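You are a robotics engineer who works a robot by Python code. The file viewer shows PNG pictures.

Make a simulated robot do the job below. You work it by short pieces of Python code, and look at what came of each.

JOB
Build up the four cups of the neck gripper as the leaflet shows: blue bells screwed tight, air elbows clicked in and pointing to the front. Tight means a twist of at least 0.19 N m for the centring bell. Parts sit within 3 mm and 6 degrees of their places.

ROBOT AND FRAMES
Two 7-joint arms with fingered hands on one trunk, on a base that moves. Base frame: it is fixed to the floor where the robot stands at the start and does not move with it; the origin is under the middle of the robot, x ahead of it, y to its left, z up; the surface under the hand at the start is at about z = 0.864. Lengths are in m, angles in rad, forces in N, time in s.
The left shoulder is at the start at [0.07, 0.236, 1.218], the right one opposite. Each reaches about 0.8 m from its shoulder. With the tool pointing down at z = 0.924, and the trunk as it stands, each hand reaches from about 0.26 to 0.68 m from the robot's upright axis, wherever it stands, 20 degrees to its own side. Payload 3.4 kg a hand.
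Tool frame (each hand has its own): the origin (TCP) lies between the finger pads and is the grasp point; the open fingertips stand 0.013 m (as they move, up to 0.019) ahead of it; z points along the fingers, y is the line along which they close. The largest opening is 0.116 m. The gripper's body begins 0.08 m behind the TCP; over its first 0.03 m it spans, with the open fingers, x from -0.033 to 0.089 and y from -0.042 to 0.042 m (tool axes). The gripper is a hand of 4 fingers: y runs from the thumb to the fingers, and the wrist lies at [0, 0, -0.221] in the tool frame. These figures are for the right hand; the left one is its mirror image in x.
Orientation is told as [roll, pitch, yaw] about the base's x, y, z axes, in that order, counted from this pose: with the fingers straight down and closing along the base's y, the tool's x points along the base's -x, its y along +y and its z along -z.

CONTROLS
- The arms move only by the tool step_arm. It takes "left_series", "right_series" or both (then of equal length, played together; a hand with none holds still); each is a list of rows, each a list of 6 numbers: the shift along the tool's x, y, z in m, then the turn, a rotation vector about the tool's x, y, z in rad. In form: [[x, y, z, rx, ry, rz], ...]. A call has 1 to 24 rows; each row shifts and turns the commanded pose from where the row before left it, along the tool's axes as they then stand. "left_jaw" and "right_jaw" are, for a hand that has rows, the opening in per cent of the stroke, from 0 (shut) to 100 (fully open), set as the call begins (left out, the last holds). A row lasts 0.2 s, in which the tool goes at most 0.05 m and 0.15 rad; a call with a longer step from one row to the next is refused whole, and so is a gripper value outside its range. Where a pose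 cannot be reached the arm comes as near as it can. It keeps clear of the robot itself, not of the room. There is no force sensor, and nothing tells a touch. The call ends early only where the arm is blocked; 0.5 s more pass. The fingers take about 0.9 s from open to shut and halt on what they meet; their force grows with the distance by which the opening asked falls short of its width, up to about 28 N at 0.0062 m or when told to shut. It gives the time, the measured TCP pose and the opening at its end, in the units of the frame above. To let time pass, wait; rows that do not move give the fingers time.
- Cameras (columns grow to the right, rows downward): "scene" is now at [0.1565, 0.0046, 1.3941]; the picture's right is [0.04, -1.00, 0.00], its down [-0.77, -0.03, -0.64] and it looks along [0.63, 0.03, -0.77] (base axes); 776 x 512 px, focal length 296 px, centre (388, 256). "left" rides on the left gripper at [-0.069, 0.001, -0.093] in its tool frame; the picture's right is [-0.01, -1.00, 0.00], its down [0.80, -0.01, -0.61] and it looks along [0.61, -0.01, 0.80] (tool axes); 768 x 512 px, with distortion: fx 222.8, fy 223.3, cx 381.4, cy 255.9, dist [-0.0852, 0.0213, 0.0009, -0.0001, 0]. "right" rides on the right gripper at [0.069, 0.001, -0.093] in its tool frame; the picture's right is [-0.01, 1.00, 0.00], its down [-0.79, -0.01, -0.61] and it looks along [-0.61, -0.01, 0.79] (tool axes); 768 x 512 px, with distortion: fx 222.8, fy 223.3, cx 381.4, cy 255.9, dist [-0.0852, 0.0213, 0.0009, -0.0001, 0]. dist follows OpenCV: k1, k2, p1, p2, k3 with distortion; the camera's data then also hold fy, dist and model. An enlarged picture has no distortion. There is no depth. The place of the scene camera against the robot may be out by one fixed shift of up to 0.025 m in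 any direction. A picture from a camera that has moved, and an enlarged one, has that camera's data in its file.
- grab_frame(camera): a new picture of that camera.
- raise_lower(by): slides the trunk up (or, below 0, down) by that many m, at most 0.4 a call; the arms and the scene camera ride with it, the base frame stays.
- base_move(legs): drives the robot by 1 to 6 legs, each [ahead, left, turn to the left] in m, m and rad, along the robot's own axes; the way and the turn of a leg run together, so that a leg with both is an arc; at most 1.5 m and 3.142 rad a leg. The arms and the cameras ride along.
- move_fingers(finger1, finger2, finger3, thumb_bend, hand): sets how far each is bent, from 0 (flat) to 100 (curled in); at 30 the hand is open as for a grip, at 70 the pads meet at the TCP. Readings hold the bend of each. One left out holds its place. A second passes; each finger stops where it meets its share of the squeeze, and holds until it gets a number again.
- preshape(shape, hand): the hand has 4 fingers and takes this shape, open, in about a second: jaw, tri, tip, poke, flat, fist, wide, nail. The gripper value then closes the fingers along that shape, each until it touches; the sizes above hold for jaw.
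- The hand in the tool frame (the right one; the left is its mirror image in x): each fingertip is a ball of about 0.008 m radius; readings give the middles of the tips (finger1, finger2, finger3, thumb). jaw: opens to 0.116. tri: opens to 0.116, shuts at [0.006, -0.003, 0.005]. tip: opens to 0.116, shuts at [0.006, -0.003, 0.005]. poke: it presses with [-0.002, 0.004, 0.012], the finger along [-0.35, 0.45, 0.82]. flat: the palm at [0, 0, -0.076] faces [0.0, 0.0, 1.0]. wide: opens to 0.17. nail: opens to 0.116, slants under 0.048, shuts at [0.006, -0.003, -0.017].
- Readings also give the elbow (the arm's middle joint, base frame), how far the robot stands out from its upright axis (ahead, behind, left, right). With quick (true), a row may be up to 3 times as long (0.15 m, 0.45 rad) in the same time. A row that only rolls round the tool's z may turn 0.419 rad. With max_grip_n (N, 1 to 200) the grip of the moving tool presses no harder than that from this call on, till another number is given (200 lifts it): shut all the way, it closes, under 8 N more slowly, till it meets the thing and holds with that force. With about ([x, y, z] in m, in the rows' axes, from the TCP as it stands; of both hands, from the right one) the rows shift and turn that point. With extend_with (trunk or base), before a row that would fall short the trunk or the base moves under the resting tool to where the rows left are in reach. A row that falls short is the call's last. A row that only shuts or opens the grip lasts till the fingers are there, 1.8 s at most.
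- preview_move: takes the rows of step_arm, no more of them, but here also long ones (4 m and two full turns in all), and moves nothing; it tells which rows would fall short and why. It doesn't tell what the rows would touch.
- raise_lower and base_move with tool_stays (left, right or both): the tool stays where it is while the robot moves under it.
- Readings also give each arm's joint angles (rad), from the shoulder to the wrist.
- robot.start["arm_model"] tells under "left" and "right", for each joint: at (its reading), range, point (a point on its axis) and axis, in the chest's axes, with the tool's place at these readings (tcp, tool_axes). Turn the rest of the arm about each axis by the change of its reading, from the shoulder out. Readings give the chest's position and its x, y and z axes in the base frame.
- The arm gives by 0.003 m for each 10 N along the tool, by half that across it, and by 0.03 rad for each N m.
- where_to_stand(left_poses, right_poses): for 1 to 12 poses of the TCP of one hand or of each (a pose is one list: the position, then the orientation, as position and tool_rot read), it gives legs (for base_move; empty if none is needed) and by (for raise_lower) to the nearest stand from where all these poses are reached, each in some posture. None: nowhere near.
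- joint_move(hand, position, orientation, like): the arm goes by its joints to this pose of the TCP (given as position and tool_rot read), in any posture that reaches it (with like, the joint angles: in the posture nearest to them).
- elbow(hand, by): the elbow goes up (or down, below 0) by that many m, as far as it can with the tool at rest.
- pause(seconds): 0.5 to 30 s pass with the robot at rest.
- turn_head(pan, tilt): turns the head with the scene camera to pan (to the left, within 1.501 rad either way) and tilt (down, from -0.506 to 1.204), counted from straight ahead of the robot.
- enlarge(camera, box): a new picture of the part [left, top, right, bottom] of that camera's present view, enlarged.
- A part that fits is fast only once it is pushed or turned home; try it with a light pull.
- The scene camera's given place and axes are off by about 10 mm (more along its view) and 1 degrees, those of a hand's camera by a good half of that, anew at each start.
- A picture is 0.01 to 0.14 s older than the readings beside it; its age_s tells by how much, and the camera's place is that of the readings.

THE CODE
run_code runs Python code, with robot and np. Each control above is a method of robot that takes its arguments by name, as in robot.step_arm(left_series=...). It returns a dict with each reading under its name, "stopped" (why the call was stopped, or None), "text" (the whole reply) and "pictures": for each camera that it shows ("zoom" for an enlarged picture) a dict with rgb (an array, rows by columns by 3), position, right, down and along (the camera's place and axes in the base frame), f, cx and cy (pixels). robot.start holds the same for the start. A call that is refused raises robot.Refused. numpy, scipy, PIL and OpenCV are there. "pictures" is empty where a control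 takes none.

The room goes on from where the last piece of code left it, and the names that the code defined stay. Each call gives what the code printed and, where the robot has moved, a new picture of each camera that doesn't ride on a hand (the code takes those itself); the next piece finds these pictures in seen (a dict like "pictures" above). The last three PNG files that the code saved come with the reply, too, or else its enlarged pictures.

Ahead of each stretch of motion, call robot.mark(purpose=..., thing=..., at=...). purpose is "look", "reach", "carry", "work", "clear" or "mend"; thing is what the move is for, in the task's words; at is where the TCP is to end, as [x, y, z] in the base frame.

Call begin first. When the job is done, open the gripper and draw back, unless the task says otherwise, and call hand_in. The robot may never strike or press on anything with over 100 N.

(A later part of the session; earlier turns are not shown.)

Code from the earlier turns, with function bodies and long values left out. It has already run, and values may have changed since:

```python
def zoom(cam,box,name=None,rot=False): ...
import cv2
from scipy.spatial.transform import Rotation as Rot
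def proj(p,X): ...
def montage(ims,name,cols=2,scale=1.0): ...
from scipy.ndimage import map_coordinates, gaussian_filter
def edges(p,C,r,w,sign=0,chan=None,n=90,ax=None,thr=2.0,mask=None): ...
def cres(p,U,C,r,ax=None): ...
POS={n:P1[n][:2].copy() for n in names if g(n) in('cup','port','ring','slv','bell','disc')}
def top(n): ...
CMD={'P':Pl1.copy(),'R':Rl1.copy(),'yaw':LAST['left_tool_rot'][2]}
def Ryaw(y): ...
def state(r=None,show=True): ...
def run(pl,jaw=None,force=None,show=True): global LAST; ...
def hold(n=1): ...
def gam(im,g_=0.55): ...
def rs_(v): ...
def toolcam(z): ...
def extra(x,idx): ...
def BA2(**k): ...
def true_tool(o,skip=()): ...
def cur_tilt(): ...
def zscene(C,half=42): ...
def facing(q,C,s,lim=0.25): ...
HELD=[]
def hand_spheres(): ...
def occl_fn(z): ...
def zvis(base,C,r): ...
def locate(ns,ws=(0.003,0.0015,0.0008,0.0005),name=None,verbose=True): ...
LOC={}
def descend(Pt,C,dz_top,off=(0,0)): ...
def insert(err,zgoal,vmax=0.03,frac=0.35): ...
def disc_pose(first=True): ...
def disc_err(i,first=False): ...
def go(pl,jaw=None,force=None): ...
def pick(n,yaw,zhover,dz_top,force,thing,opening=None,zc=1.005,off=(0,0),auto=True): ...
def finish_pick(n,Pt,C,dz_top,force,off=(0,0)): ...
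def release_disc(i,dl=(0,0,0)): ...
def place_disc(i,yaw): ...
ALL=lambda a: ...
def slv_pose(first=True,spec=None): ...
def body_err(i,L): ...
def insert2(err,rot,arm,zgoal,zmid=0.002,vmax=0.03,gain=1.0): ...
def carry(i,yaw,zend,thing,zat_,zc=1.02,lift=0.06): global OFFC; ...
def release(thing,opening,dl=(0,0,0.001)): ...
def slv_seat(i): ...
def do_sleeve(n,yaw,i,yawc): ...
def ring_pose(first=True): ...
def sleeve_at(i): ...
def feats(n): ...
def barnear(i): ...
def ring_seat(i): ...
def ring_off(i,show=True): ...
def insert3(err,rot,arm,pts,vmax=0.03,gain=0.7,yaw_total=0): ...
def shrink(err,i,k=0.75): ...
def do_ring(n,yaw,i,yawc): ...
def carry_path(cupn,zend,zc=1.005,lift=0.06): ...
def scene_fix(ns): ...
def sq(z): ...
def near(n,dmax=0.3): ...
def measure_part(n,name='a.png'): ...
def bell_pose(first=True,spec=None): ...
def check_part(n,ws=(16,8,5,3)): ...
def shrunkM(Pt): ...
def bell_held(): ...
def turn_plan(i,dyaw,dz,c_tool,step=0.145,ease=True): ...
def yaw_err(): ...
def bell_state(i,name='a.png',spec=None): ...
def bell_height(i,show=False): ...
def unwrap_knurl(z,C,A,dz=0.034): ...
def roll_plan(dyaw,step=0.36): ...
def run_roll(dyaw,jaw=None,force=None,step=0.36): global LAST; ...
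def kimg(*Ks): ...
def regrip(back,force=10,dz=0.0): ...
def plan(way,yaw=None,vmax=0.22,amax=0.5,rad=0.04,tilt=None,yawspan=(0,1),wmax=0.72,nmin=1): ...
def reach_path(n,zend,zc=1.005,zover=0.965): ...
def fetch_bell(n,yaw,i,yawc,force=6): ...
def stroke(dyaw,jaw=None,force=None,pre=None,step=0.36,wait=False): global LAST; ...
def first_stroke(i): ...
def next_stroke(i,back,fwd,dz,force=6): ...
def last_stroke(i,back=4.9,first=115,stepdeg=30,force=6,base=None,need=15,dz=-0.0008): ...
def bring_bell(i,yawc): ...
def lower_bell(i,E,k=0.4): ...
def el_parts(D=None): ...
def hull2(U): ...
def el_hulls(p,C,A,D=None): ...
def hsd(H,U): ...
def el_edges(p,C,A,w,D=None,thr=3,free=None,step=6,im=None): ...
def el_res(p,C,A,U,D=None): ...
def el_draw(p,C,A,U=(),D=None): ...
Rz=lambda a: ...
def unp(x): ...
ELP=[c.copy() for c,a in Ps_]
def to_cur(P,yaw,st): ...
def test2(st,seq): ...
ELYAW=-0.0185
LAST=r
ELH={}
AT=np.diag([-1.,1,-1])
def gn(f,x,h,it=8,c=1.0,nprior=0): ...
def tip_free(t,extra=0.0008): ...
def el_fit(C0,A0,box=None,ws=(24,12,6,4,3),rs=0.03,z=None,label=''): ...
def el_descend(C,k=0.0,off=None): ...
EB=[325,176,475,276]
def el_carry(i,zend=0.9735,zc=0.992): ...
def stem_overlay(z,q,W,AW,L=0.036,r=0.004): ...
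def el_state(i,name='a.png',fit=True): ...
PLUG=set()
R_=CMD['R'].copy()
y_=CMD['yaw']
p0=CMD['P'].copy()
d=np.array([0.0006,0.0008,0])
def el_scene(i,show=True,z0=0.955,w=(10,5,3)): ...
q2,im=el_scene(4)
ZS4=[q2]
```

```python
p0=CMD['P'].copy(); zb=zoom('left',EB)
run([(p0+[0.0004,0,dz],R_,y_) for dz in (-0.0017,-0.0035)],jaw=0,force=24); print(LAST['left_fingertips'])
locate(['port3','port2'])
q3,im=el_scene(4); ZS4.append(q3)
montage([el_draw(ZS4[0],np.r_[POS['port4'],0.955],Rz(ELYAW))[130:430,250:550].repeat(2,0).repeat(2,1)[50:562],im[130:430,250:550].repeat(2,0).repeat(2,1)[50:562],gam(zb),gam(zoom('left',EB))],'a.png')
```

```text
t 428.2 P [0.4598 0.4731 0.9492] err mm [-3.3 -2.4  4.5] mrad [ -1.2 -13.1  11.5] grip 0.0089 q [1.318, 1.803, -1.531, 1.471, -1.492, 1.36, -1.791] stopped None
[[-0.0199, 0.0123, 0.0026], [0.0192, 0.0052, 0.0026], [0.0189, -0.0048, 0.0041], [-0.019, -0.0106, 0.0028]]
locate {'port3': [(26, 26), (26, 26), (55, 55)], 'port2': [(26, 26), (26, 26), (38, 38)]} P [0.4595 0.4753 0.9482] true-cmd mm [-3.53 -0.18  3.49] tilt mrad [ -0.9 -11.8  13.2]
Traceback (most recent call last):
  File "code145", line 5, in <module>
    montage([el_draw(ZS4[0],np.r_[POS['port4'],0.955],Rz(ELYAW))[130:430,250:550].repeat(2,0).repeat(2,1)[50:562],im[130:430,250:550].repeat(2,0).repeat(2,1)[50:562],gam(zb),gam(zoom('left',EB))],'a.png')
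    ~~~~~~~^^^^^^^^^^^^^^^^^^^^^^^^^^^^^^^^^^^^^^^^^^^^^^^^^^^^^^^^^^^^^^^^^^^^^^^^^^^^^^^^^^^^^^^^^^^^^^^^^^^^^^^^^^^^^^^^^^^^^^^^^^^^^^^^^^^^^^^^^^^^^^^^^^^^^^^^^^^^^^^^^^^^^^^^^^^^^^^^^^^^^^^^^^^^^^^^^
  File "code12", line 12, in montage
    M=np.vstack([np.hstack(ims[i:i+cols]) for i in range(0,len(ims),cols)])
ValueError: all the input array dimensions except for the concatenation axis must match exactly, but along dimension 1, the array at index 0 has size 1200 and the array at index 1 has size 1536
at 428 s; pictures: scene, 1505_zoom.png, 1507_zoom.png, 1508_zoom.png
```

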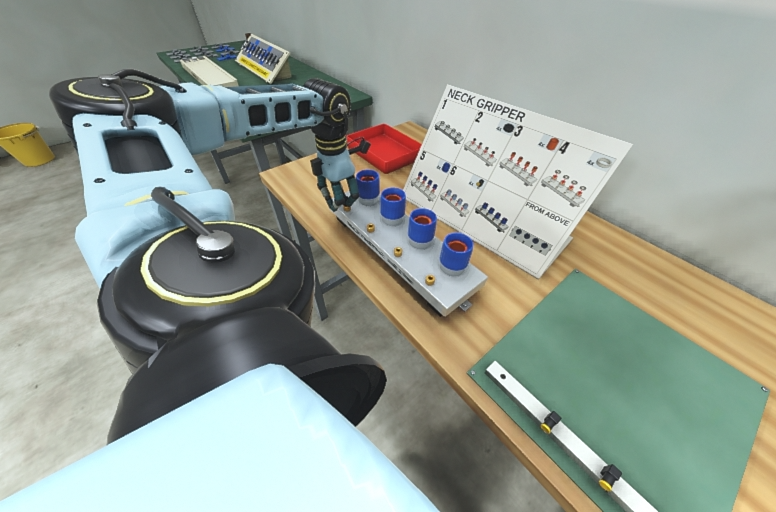

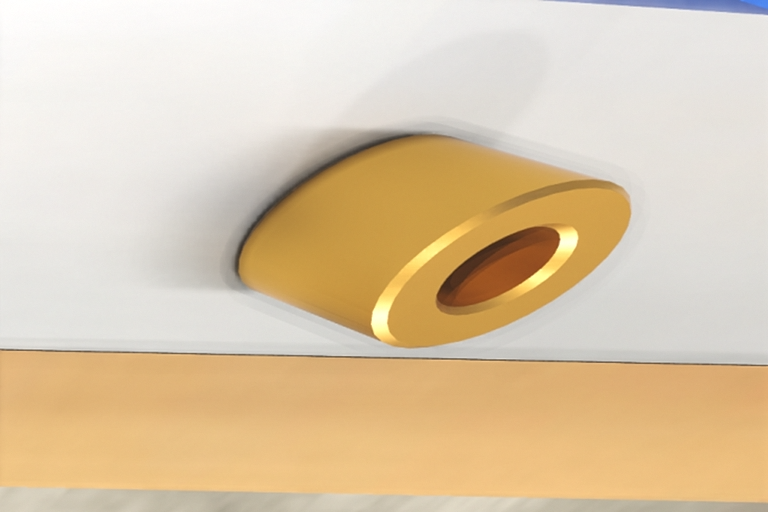

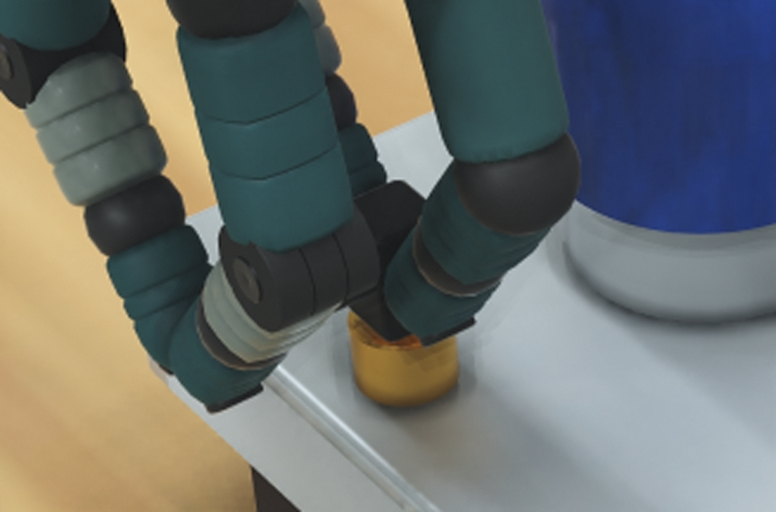

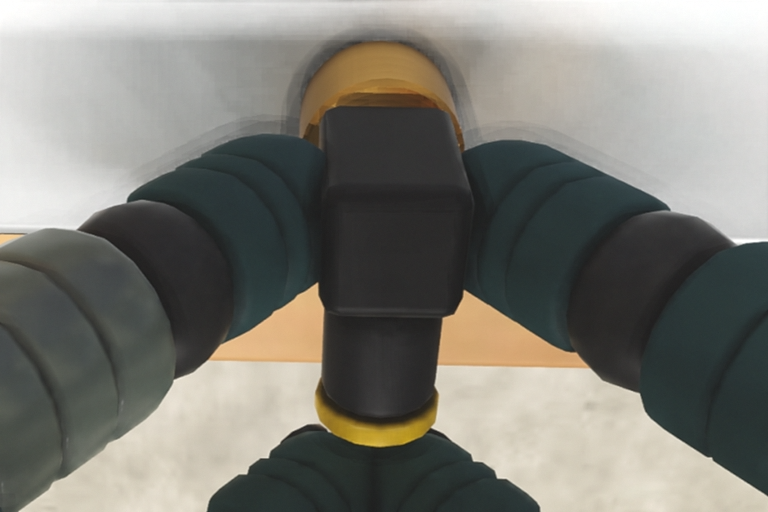

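```python
def crop2(im): return np.ascontiguousarray(im[140:396,210:594].repeat(2,0).repeat(2,1))
p0=CMD['P'].copy()
run([(p0+[-0.0006*u,0,dz],R_,y_) for u,dz in ((0.4,0.003),(0.8,0.0058),(1,0.0075))],jaw=0,force=12); print(LAST['left_fingertips'])
locate(['port3','port2'])
q4,im=el_scene(4); ZS4.append(q4)
montage([crop2(el_draw(q,np.r_[POS['port4'],0.955],Rz(ELYAW))) for q in ZS4]+[gam(zoom('left',EB))],'a.png')
```

```text
t 429.5 P [0.4591 0.4763 0.95  ] err mm [-3.4  0.8 -2.2] mrad [-4.  -3.   7.5] grip 0.0085 q [1.316, 1.805, -1.518, 1.471, -1.492, 1.377, -1.792] stopped None
[[-0.0199, 0.0123, 0.0026], [0.0192, 0.0052, 0.0026], [0.0189, -0.0048, 0.0041], [-0.0178, -0.0139, 0.0039]]
locate {'port3': [(26, 26), (26, 26), (55, 55)], 'port2': [(26, 26), (26, 26), (38, 38)]} P [0.4597 0.4761 0.9498] true-cmd mm [-2.8   0.57 -2.41] tilt mrad [-3.2 -2.6 11.1]
at 429 s; pictures: scene, a.png
```

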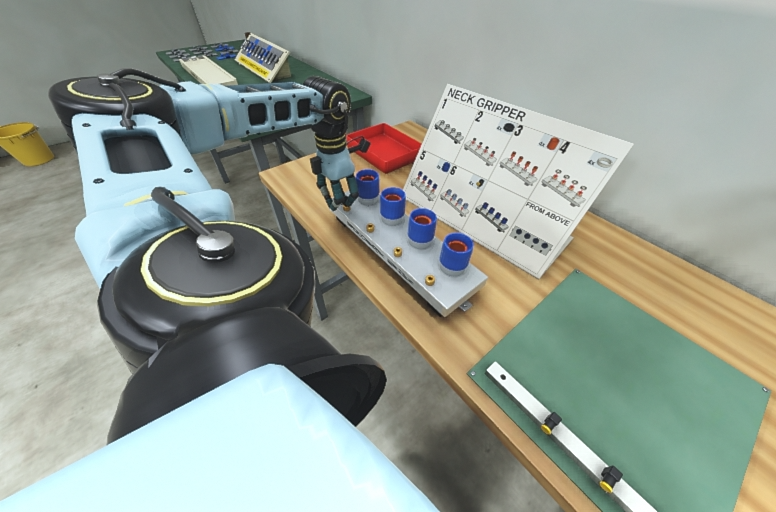

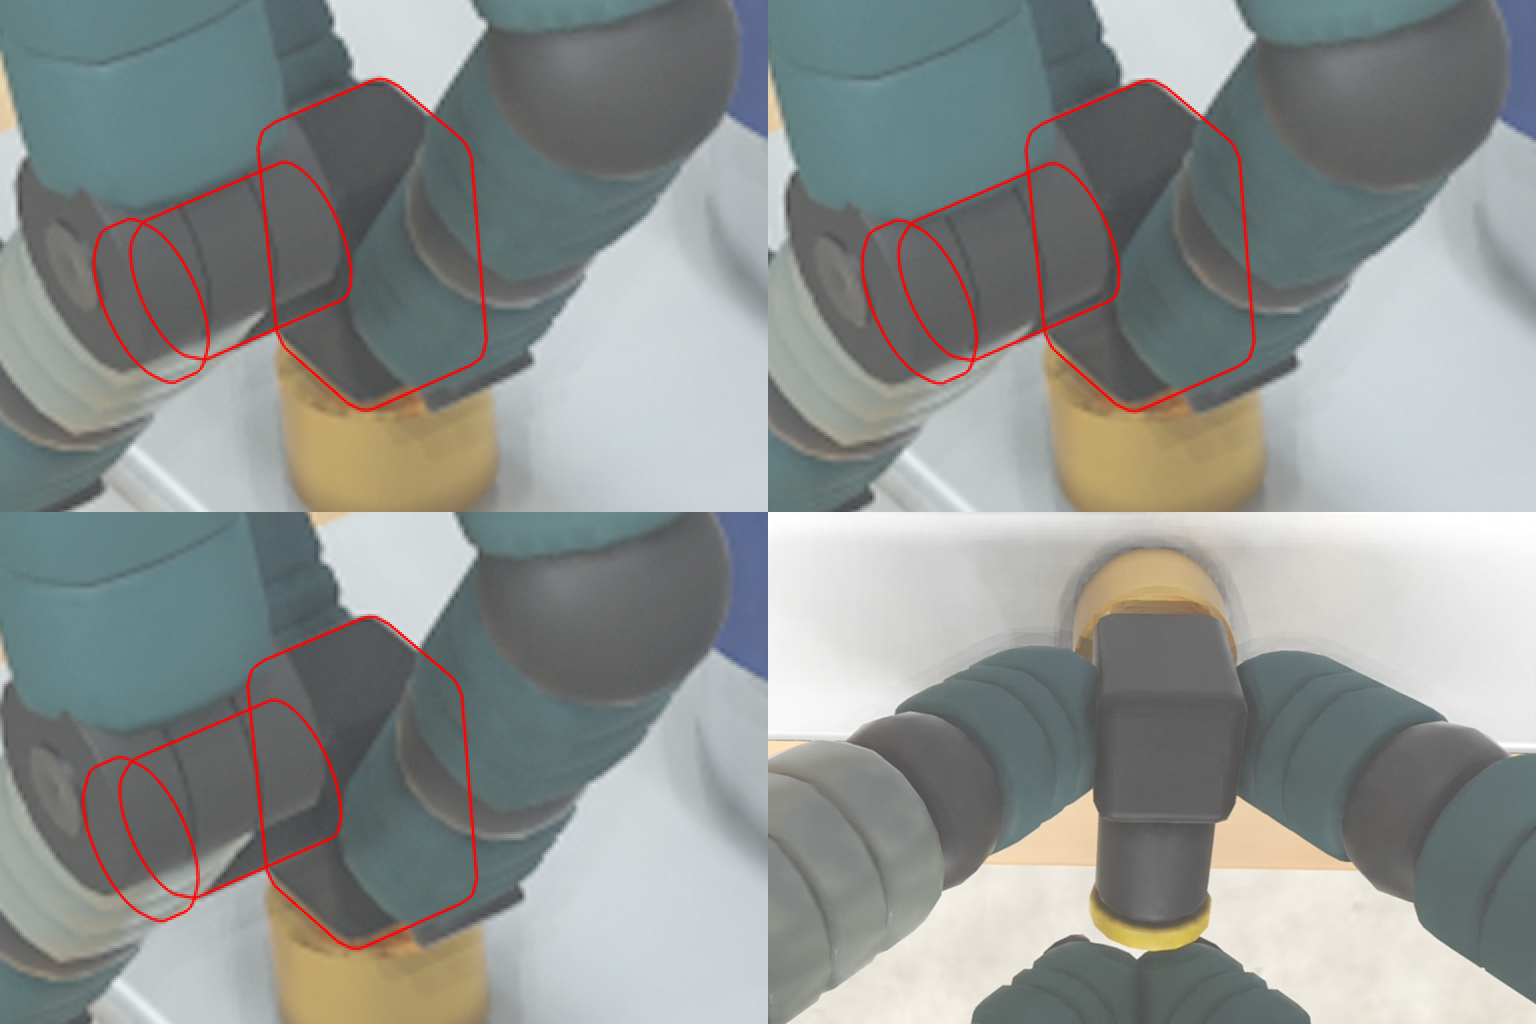

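```python
p0=CMD['P'].copy()
run([(p0+np.array([-0.001,-0.0013,0.0007])*u,R_,y_) for u in (0.5,1)]); print(LAST['left_fingertips'])
locate(['port3','port2'])
q5,im=el_scene(4); ZS4.append(q5)
montage([crop2(el_draw(q,np.r_[POS['port4'],0.955],Rz(ELYAW))) for q in ZS4[-2:]],'a.png')
```

```text
t 430.2 P [0.4589 0.476  0.9503] err mm [-2.6  1.8 -2.6] mrad [-2.  -2.   9.5] grip 0.0076 q [1.316, 1.808, -1.517, 1.48, -1.496, 1.379, -1.785] stopped None
[[-0.0189, 0.0113, 0.0039], [0.0189, 0.0059, 0.0027], [0.0189, -0.0048, 0.0041], [-0.0178, -0.0139, 0.0039]]
locate {'port3': [(26, 26), (26, 26), (55, 55)], 'port2': [(26, 26), (26, 26), (38, 39)]} P [0.4595 0.4759 0.9501] true-cmd mm [-1.97  1.67 -2.76] tilt mrad [-2.5 -3.  12.7]
at 430 s; pictures: scene, a.png
```

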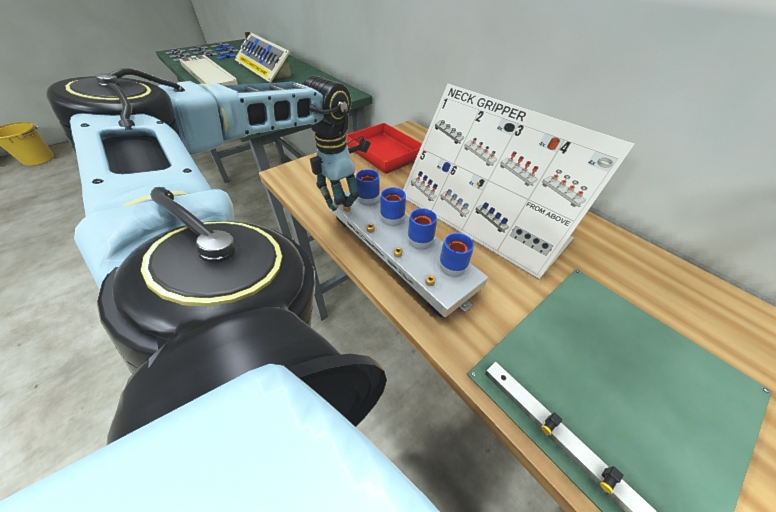

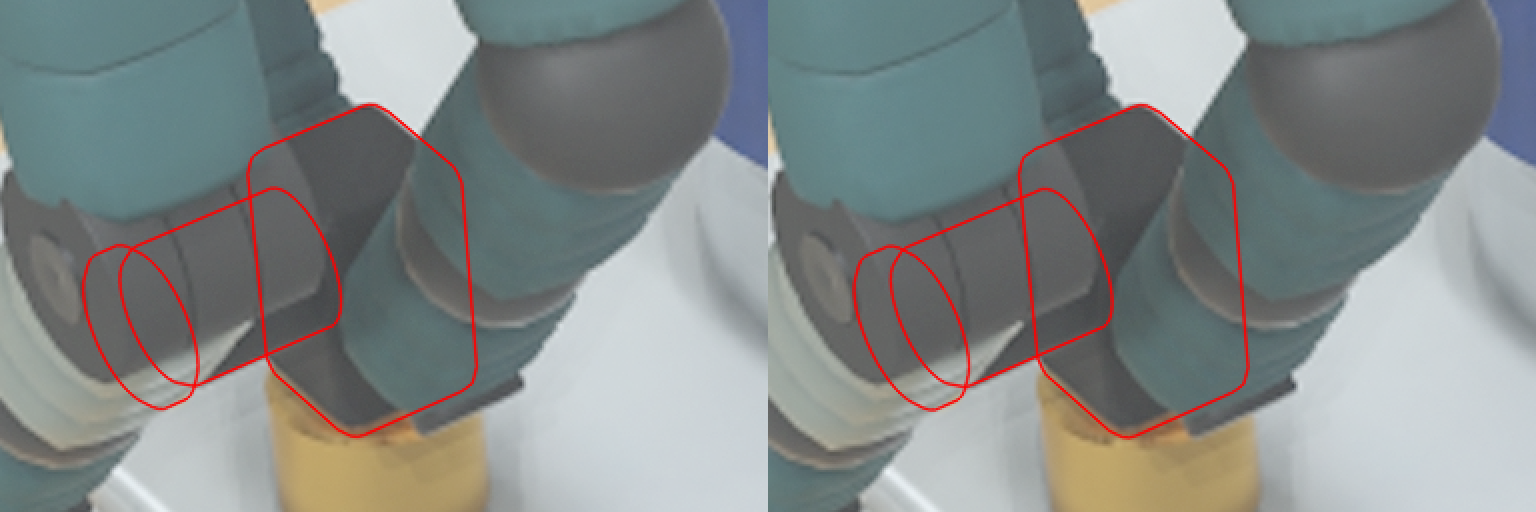

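```python
OFFR=np.array([0.0021,-0.0011,-0.0014]); GT=np.array([-0.0192,0.0,-0.0025])
def el_reach(j):
    release('air elbow',0.028,dl=(0,0,0))
    tg=ELP[j]-Ryaw(ELYAW)@GT-OFFR; p0=CMD['P'].copy()
    robot.mark(purpose='reach',thing='air elbow',at=[*map(float,tg+OFFR)])
    way=[p0+[0,0,0.04],[0.447,0.10,0.985],[tg[0],tg[1],0.955],tg]
    if j>=2: way=[p0+[0,0,0.04],[0.447,0.08,0.982],[tg[0],tg[1],0.945],tg]
    go(plan(way,yaw=CMD['yaw'],tilt=cur_tilt(),vmax=0.2,amax=0.25,rad=0.028)); HELD[:]=[]
    return el_look(j)
def el_look(j):
    P,R=state(show=False); Pt=P+[-0.0003,0.0013,0.0006]; Rt=Ryaw(ELYAW)
    C0=Rt.T@(ELP[j]-Pt); z=zoom('left',EB); t=toolcam(z); v=np.zeros(2)
    im=gaussian_filter(np.sqrt(np.asarray(z['rgb'],float)/255)*255,(1.2,1.2,0))
    for w in (20,10,5):
        U=el_edges(t,C0+np.r_[v,0],AT,w,thr=2.5,step=3,im=im); U=U[U[:,2]==2]
        if len(U)<8: break
        v,r=gn(lambda v:el_res(t,C0+np.r_[v,0],AT,U),v,2e-5,c=max(1,w/4))
    C=C0+np.r_[v,0]; print('elbow in tool mm: readings',np.round(C0*1e3,1),'picture',np.round(C*1e3,1),len(U))
    montage([el_draw(t,C,AT,U),robot.grab_frame(camera='left')['pictures']['left']['rgb']],'a.png'); return C
PLUG.add(4)
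C=el_reach(1)
```

```text
t 431.4 P [0.4594 0.4733 0.9527] err mm [-2.1 -0.9 -0.2] mrad [-2.1 -4.   9.5] grip 0.0283 q [1.316, 1.81, -1.517, 1.484, -1.494, 1.379, -1.785] stopped None
21 every row is in reach
t 436.9 P [ 0.4321 -0.0937  0.9013] err mm [ 3.  -3.2  0.9] mrad [-2.1 -4.   9.5] grip 0.0284 q [1.262, 0.607, -1.576, 2.079, -1.887, 1.539, 0.024] stopped None
elbow in tool mm: readings [-18.6   0.8   0.4] picture [-17.7   1.1   0.4] 62
at 437 s; pictures: scene, a.png
```

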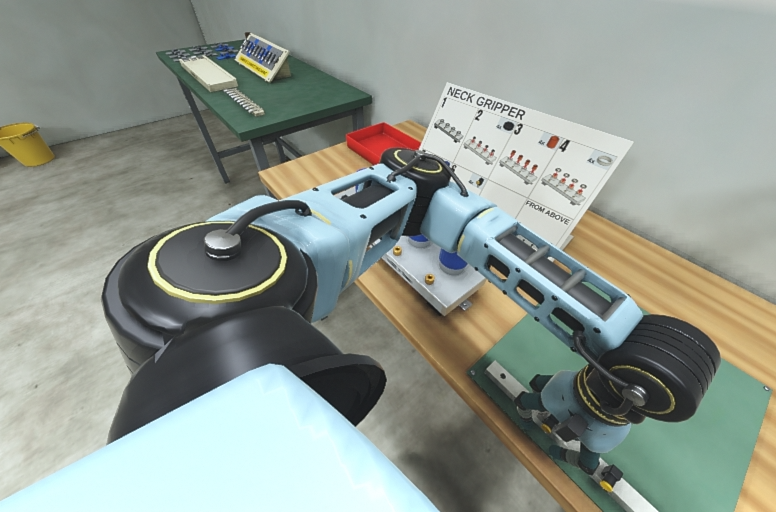

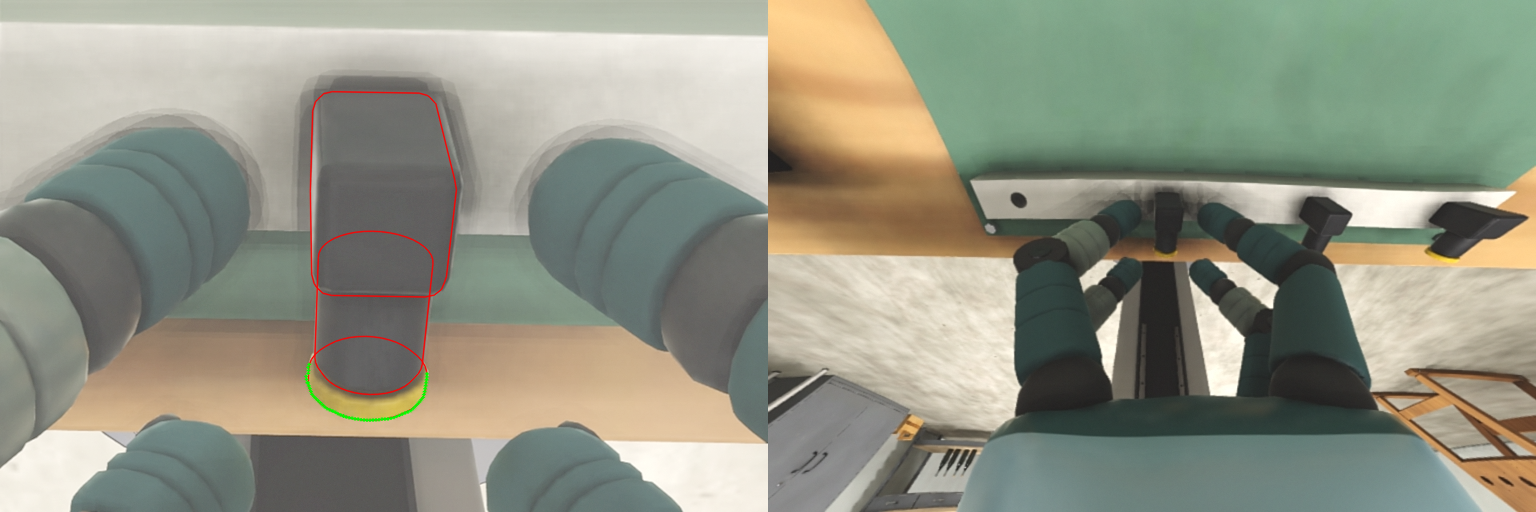

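```python
OFFP={4:np.array([-0.0018,0.0018,-0.0005]),3:np.array([-0.0011,0.0012,-0.0005]),2:np.array([-0.0004,0.0007,-0.0006]),1:np.array([0.0003,0.0002,-0.0007])}
HELD_EL=[(np.array([-0.019,0,0.005]),0.011),(np.array([-0.019,0,0.017]),0.011),(np.array([-0.019,0,0.028]),0.005),(np.array([-0.005,0,0.005]),0.009)]
def el_take(C,k=0.8):
    d=CMD['R']@(C-GT)*k
    if np.abs(d).max()>0.0009: run([(CMD['P']+d,CMD['R'].copy(),CMD['yaw'])])
    run(hold(2),jaw=0,force=12); print(LAST['left_fingertips']); HELD[:]=HELD_EL
    return gam(zoom('left',EB))
def el_carry(i,zend=0.9695,zc=0.99):
    robot.mark(purpose='carry',thing='air elbow',at=[float(POS['port%d'%i][0]-0.0187),float(POS['port%d'%i][1]),0.952])
    p0=CMD['P'].copy(); tg=np.r_[POS['port%d'%i]+[-0.0187,0.0004],zend]-OFFP[i]
    way=[p0+[0,0,0.048],[0.447,0.08,zc-0.005],[tg[0]-0.002,tg[1]-0.002,zc+0.003],tg]
    go(plan(way,yaw=CMD['yaw'],tilt=cur_tilt(),vmax=0.2,amax=0.25,rad=0.028)); print(LAST['left_fingertips'])
im=el_take((C+np.array([-0.0186,0.0008,0.0004]))/2); montage([im],'b.png')
T=np.array(LAST['left_fingertips']); assert 0.020<T[0,1]-T[3,1]<0.031
el_carry(3); ELH['C']=GT.copy(); E=el_state(3)
```

```text
t 437.5 P [ 0.431  -0.093   0.8983] err mm [ 2.7 -3.3  0.2] mrad [-0.  -2.1  9.5] grip 0.0284 q [1.258, 0.609, -1.58, 2.079, -1.892, 1.534, 0.023] stopped None
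t 439.2 P [ 0.4312 -0.093   0.8982] err mm [ 2.9 -3.3  0.1] mrad [-0.1 -4.1  9.5] grip 0.0078 q [1.258, 0.609, -1.58, 2.079, -1.894, 1.534, 0.023] stopped None
[[-0.0192, 0.0119, 0.0041], [0.0185, 0.0047, 0.0036], [0.0185, -0.0059, 0.0041], [-0.0186, -0.012, 0.0036]]
18 every row is in reach
t 443.8 P [0.4577 0.3792 0.9688] err mm [-1.9 -1.2 -1.2] mrad [-2.1 -4.   9.5] grip 0.0076 q [1.328, 1.873, -1.464, 1.854, -1.539, 1.426, -1.471] stopped None
[[-0.0192, 0.0119, 0.0041], [0.0185, 0.0047, 0.0036], [0.0185, -0.0059, 0.0041], [-0.0186, -0.012, 0.0036]]
locate {'port3': [(25, 25), (13, 13)], 'port2': [(26, 26), (26, 26), (60, 60)], 'port1': [(26, 26), (26, 26), (43, 44)]} P [0.4576 0.3811 0.9692] true-cmd mm [-2.    0.7  -0.77] tilt mrad [ 1.9 -2.2 10. ]
 elbow top in tool mm [-19.08  -0.41  -3.84] turn deg (own axes) [-0.91 -0.3  -0.93] n 134 med px 0.44
tip-port mm [-0.3  -1.32  6.16] to turn deg [0.81 0.41 0.82] block gap mm 18.21 tips [[-0.0192, 0.0119, 0.0041], [0.0185, 0.0047, 0.0036], [0.0185, -0.0059, 0.0041], [-0.0186, -0.012, 0.0036]]
at 444 s; pictures: scene, b.png, a.png
```

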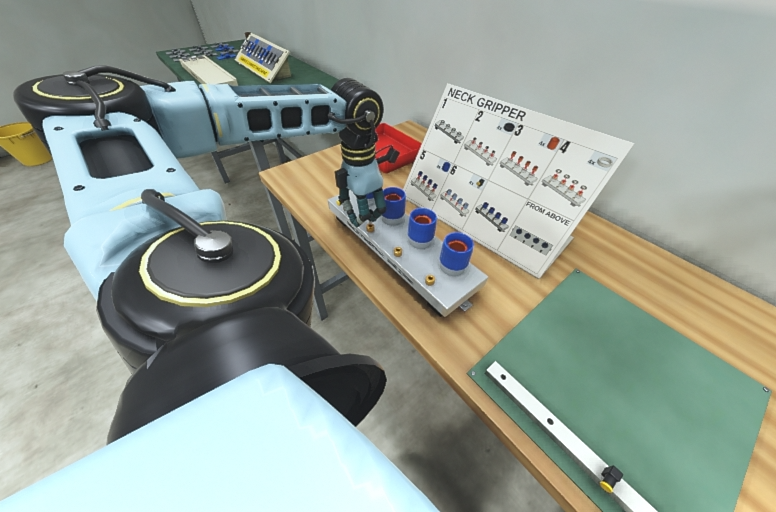

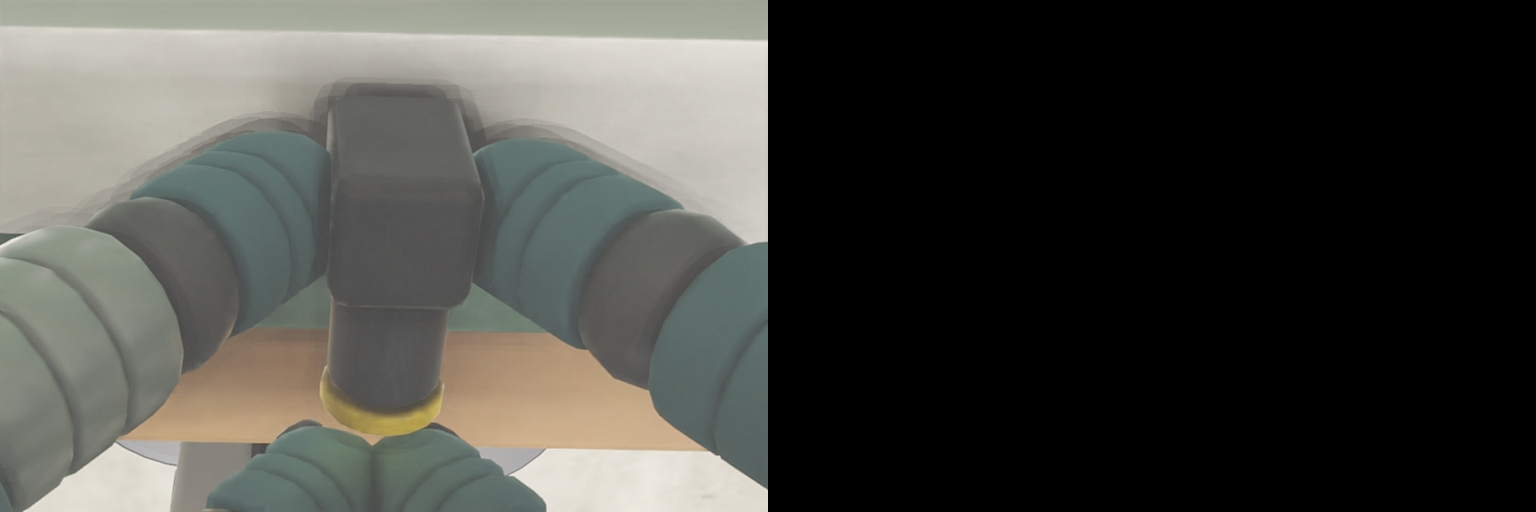

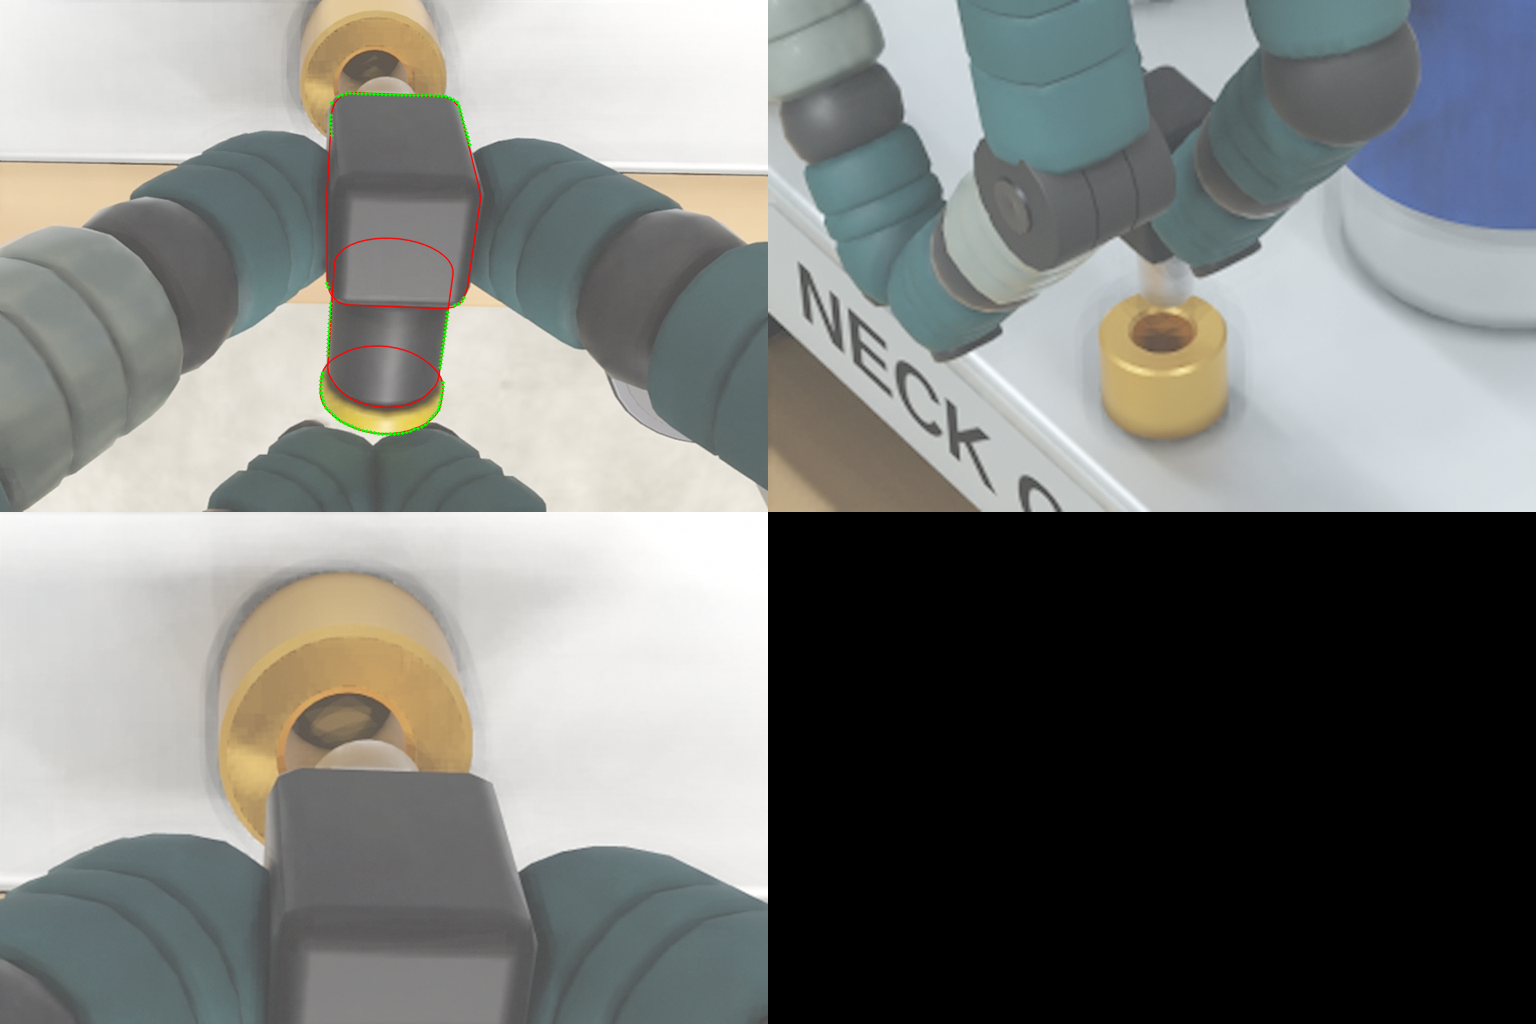

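```python
def el_feed(i,E,mean,k=0.5,depth=0.0055):
    robot.mark(purpose='work',thing='air elbow',at=[float(POS['port%d'%i][0]-0.0187),float(POS['port%d'%i][1]),0.951])
    err,rot,arm=E; e=err-k*(LOC['P']-CMD['P']-mean); rot=rot*0.7; sh=np.cross(rot,arm); p0=CMD['P'].copy(); t0=cur_tilt()
    y1=CMD['yaw']+rot[2]; R1=Rot.from_rotvec(t0+rot*[1,1,0]).as_matrix()@Ryaw(y1)
    at=lambda h:(p0-e-sh+[0,0,h],R1,y1)
    h0=min(e[2]-0.0008,0.0045)
    run([at(h0),at(min(h0-0.001,0.002)),at(-0.0005),at(-0.003),at(-depth)])
el_feed(3,E,np.array([-0.0017,0.001,-0.0006])); E=el_state(3)
```

```text
t 445.3 P [0.4573 0.3802 0.9578] err mm [-2.6 -0.9 -0.6] mrad [-6.8  0.8  7.5] grip 0.0076 q [1.311, 1.861, -1.482, 1.847, -1.552, 1.4, -1.456] stopped None
locate {'port3': [(25, 25)], 'port2': [(26, 26), (26, 26), (55, 55)], 'port1': [(26, 26), (26, 26), (41, 42)]} P [0.4574 0.381  0.958 ] true-cmd mm [-2.48 -0.12 -0.31] tilt mrad [7.  5.2 9.1]
 elbow top in tool mm [-19.04  -0.42  -3.81] turn deg (own axes) [-0.53 -0.31 -0.92] n 135 med px 0.44
tip-port mm [-0.73 -0.91 -5.19] to turn deg [0.14 0.   0.28] block gap mm 6.85 tips [[-0.0192, 0.0119, 0.0041], [0.0185, 0.0047, 0.0036], [0.0185, -0.0059, 0.0041], [-0.0186, -0.012, 0.0036]]
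at 445 s; pictures: scene, a.png
```

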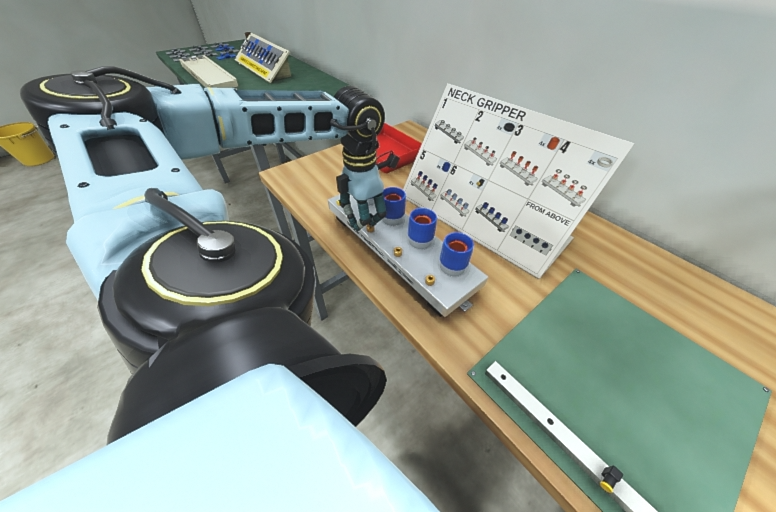

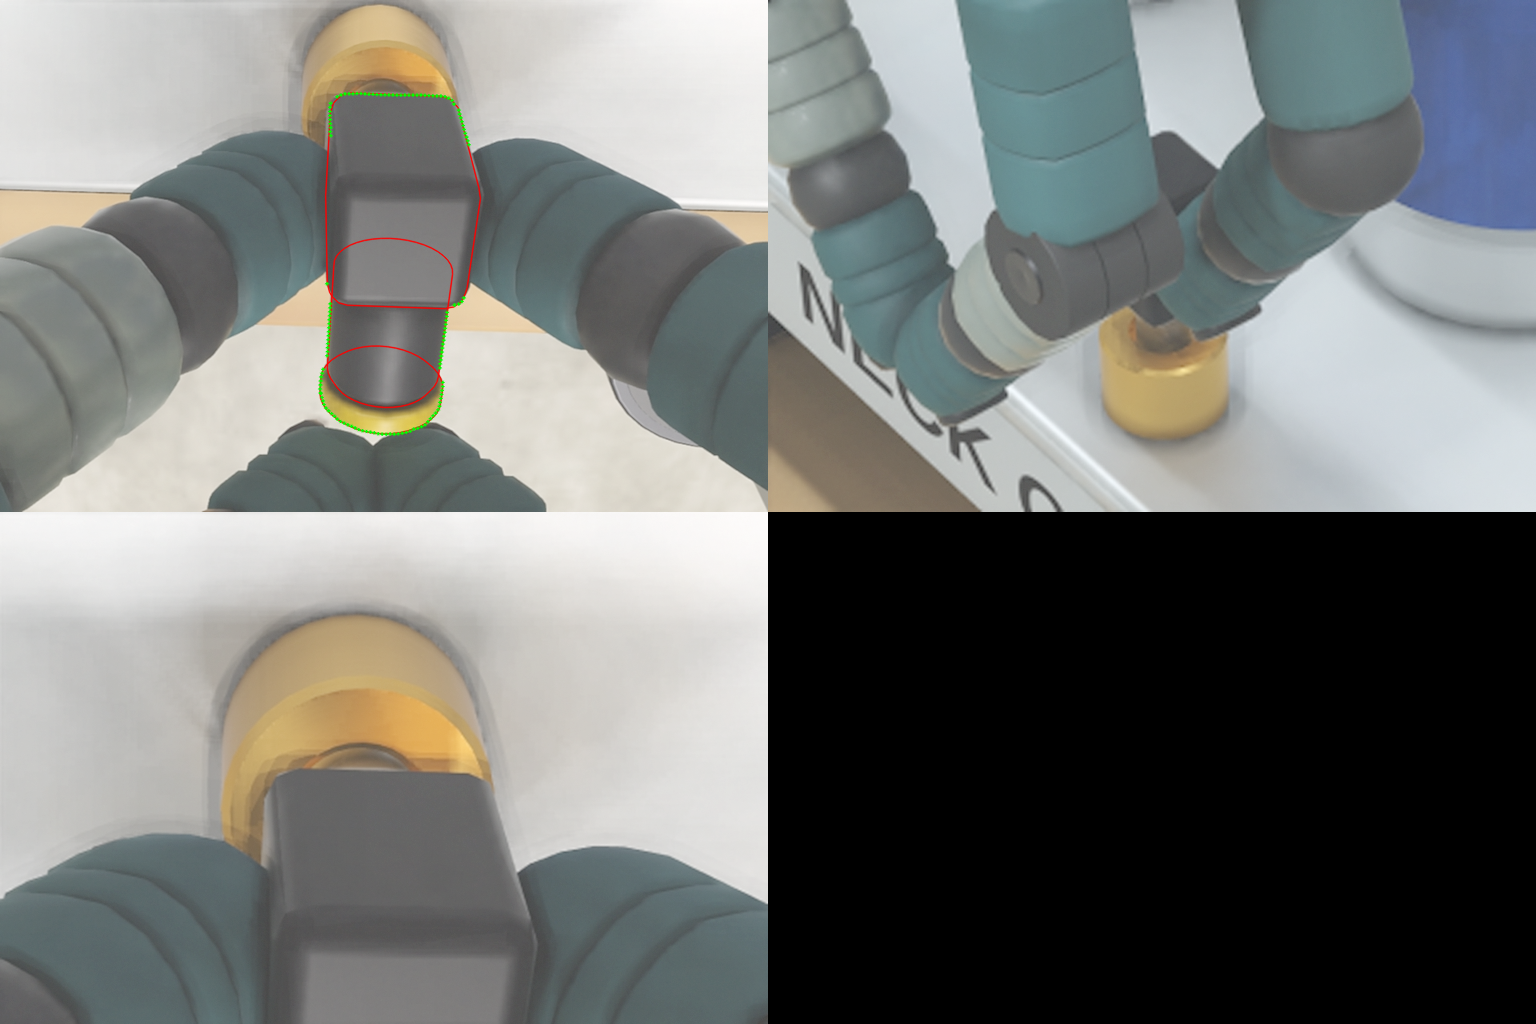

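```python
def el_loc(i):
    ns=['port%d'%k for k in (i-1,i-2,i+1) if 1<=k<=4 and k not in PLUG]
    if ns: locate(ns)
def el_press(i,gap,d=(0.0002,0.0005),over=0.0062):
    p0=CMD['P'].copy(); R_=CMD['R'].copy(); y_=CMD['yaw']; L=gap+over; d=np.r_[d,0]
    run([(p0+d+[0,0,-L*u],R_,y_) for u in (0.12,0.33,0.54,0.74,0.9,1)],jaw=0,force=18); print(LAST['left_fingertips'])
    el_loc(i); q,im=el_scene(i); return [crop2(im),gam(zoom('left',EB))]
def el_pull(i,up=0.0072):
    p0=CMD['P'].copy(); R_=CMD['R'].copy(); y_=CMD['yaw']
    run([(p0+[0,0,up*u],R_,y_) for u in (0.4,0.78,1)],jaw=0,force=12); print(LAST['left_fingertips'])
    el_loc(i); q,im=el_scene(i); return [crop2(im),gam(zoom('left',EB))]
I1=el_press(3,0.00685); I2=el_pull(3)
montage(I1+I2,'a.png')
```

```text
t 446.8 P [0.4572 0.379  0.949 ] err mm [-2.9 -2.6  3.7] mrad [-3.9 -9.2  8.4] grip 0.0079 q [1.295, 1.855, -1.501, 1.838, -1.557, 1.361, -1.461] stopped None
[[-0.0192, 0.0119, 0.0041], [0.0192, 0.005, 0.003], [0.0186, -0.0049, 0.0034], [-0.0182, -0.0123, 0.003]]
locate {'port2': [(26, 26), (26, 26), (54, 54)], 'port1': [(26, 26), (26, 26), (40, 40)]} P [0.4572 0.3808 0.9483] true-cmd mm [-2.91 -0.78  2.96] tilt mrad [ 4.9 -1.6  8.9]
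t 447.8 P [0.4576 0.3791 0.9507] err mm [-2.5 -2.5 -1.8] mrad [-5.8 -0.2  8.5] grip 0.0078 q [1.295, 1.854, -1.492, 1.838, -1.553, 1.375, -1.461] stopped None
[[-0.0189, 0.0108, 0.0037], [0.0198, 0.0054, 0.0041], [0.0185, -0.0065, 0.004], [-0.0174, -0.0123, 0.0031]]
locate {'port2': [(26, 26), (26, 26), (53, 53)], 'port1': [(26, 26), (26, 26), (40, 41)]} P [0.4574 0.3814 0.9495] true-cmd mm [-2.68 -0.2  -3.  ] tilt mrad [2.8 6.4 8.9]
at 448 s; pictures: scene, a.png
```

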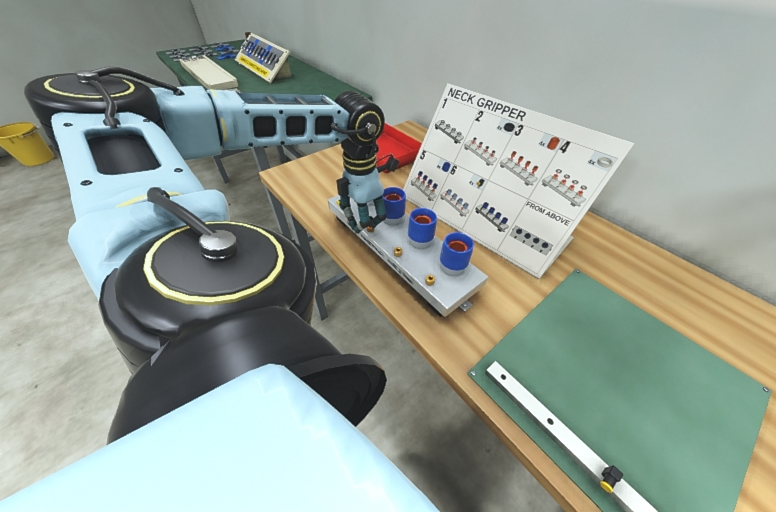

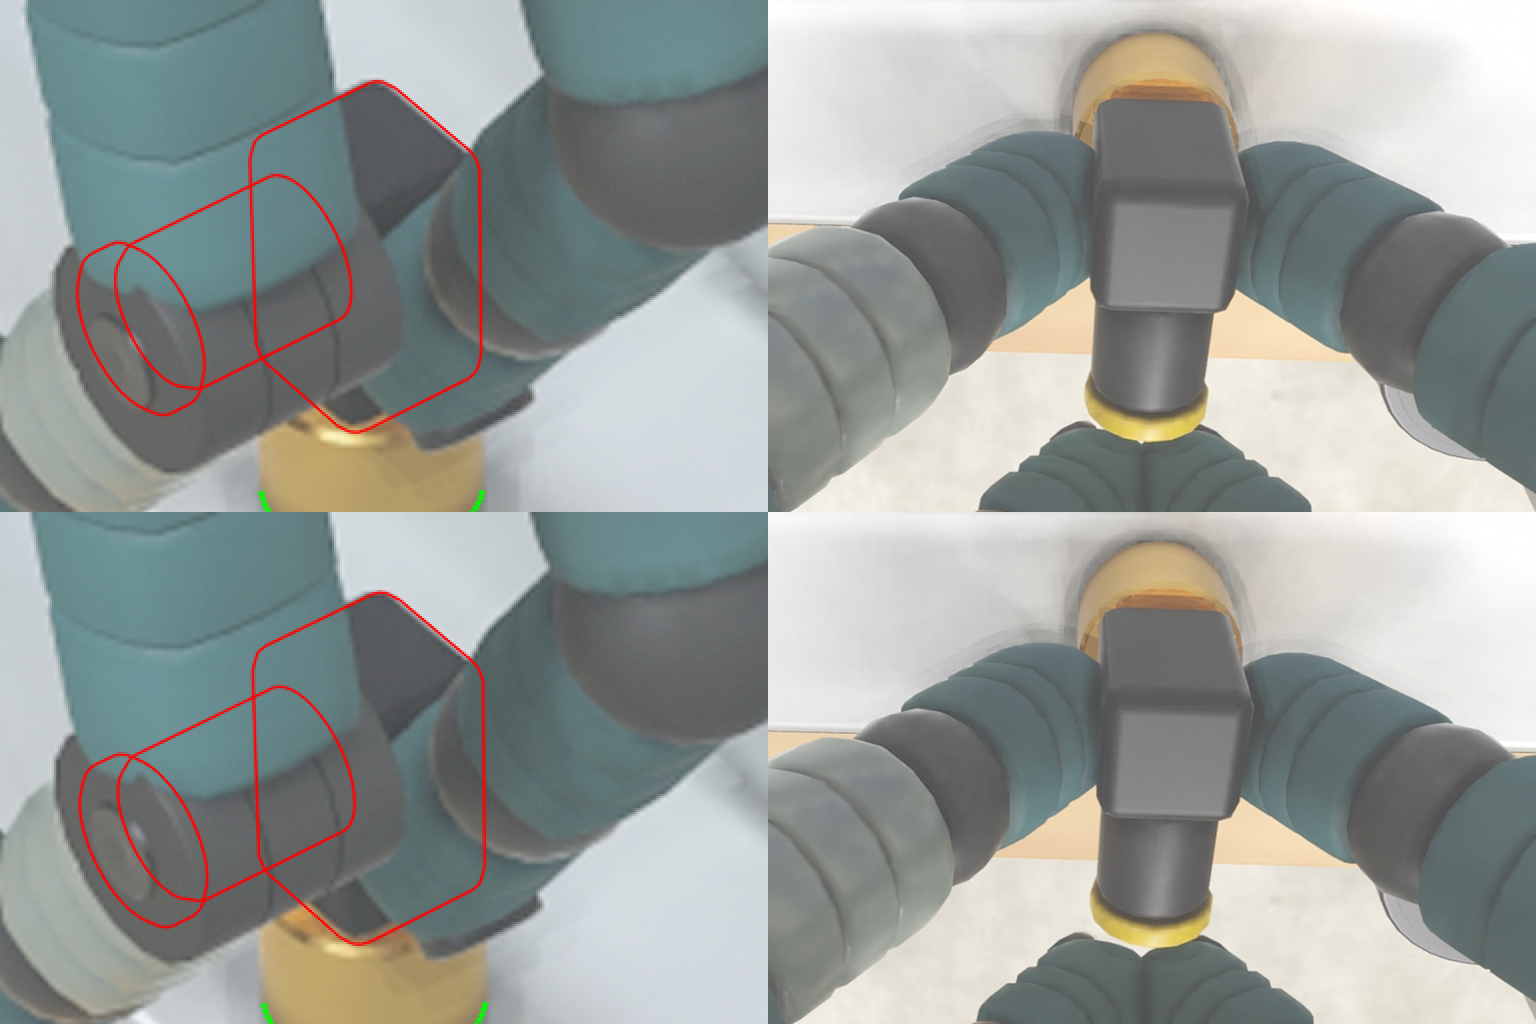

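```python
PLUG.add(3); OFFR=np.array([0.0034,-0.0024,0.0005])
C=el_reach(2)
```

```text
t 448.8 P [0.4585 0.3791 0.9506] err mm [-1.6 -2.5 -1.9] mrad [-5.8 -0.2  8.5] grip 0.029 q [1.297, 1.854, -1.491, 1.838, -1.553, 1.377, -1.459] stopped None
20 every row is in reach
t 454.0 P [ 0.4293 -0.1777  0.8973] err mm [ 3.  -3.5 -1.2] mrad [-0.9 -3.2  7.4] grip 0.029 q [1.276, 0.291, -1.59, 1.824, -1.869, 1.55, 0.094] stopped None
elbow in tool mm: readings [-19.9  -0.2  -3.6] picture [-20.5  -0.4  -3.6] 64
at 454 s; pictures: scene, a.png
```

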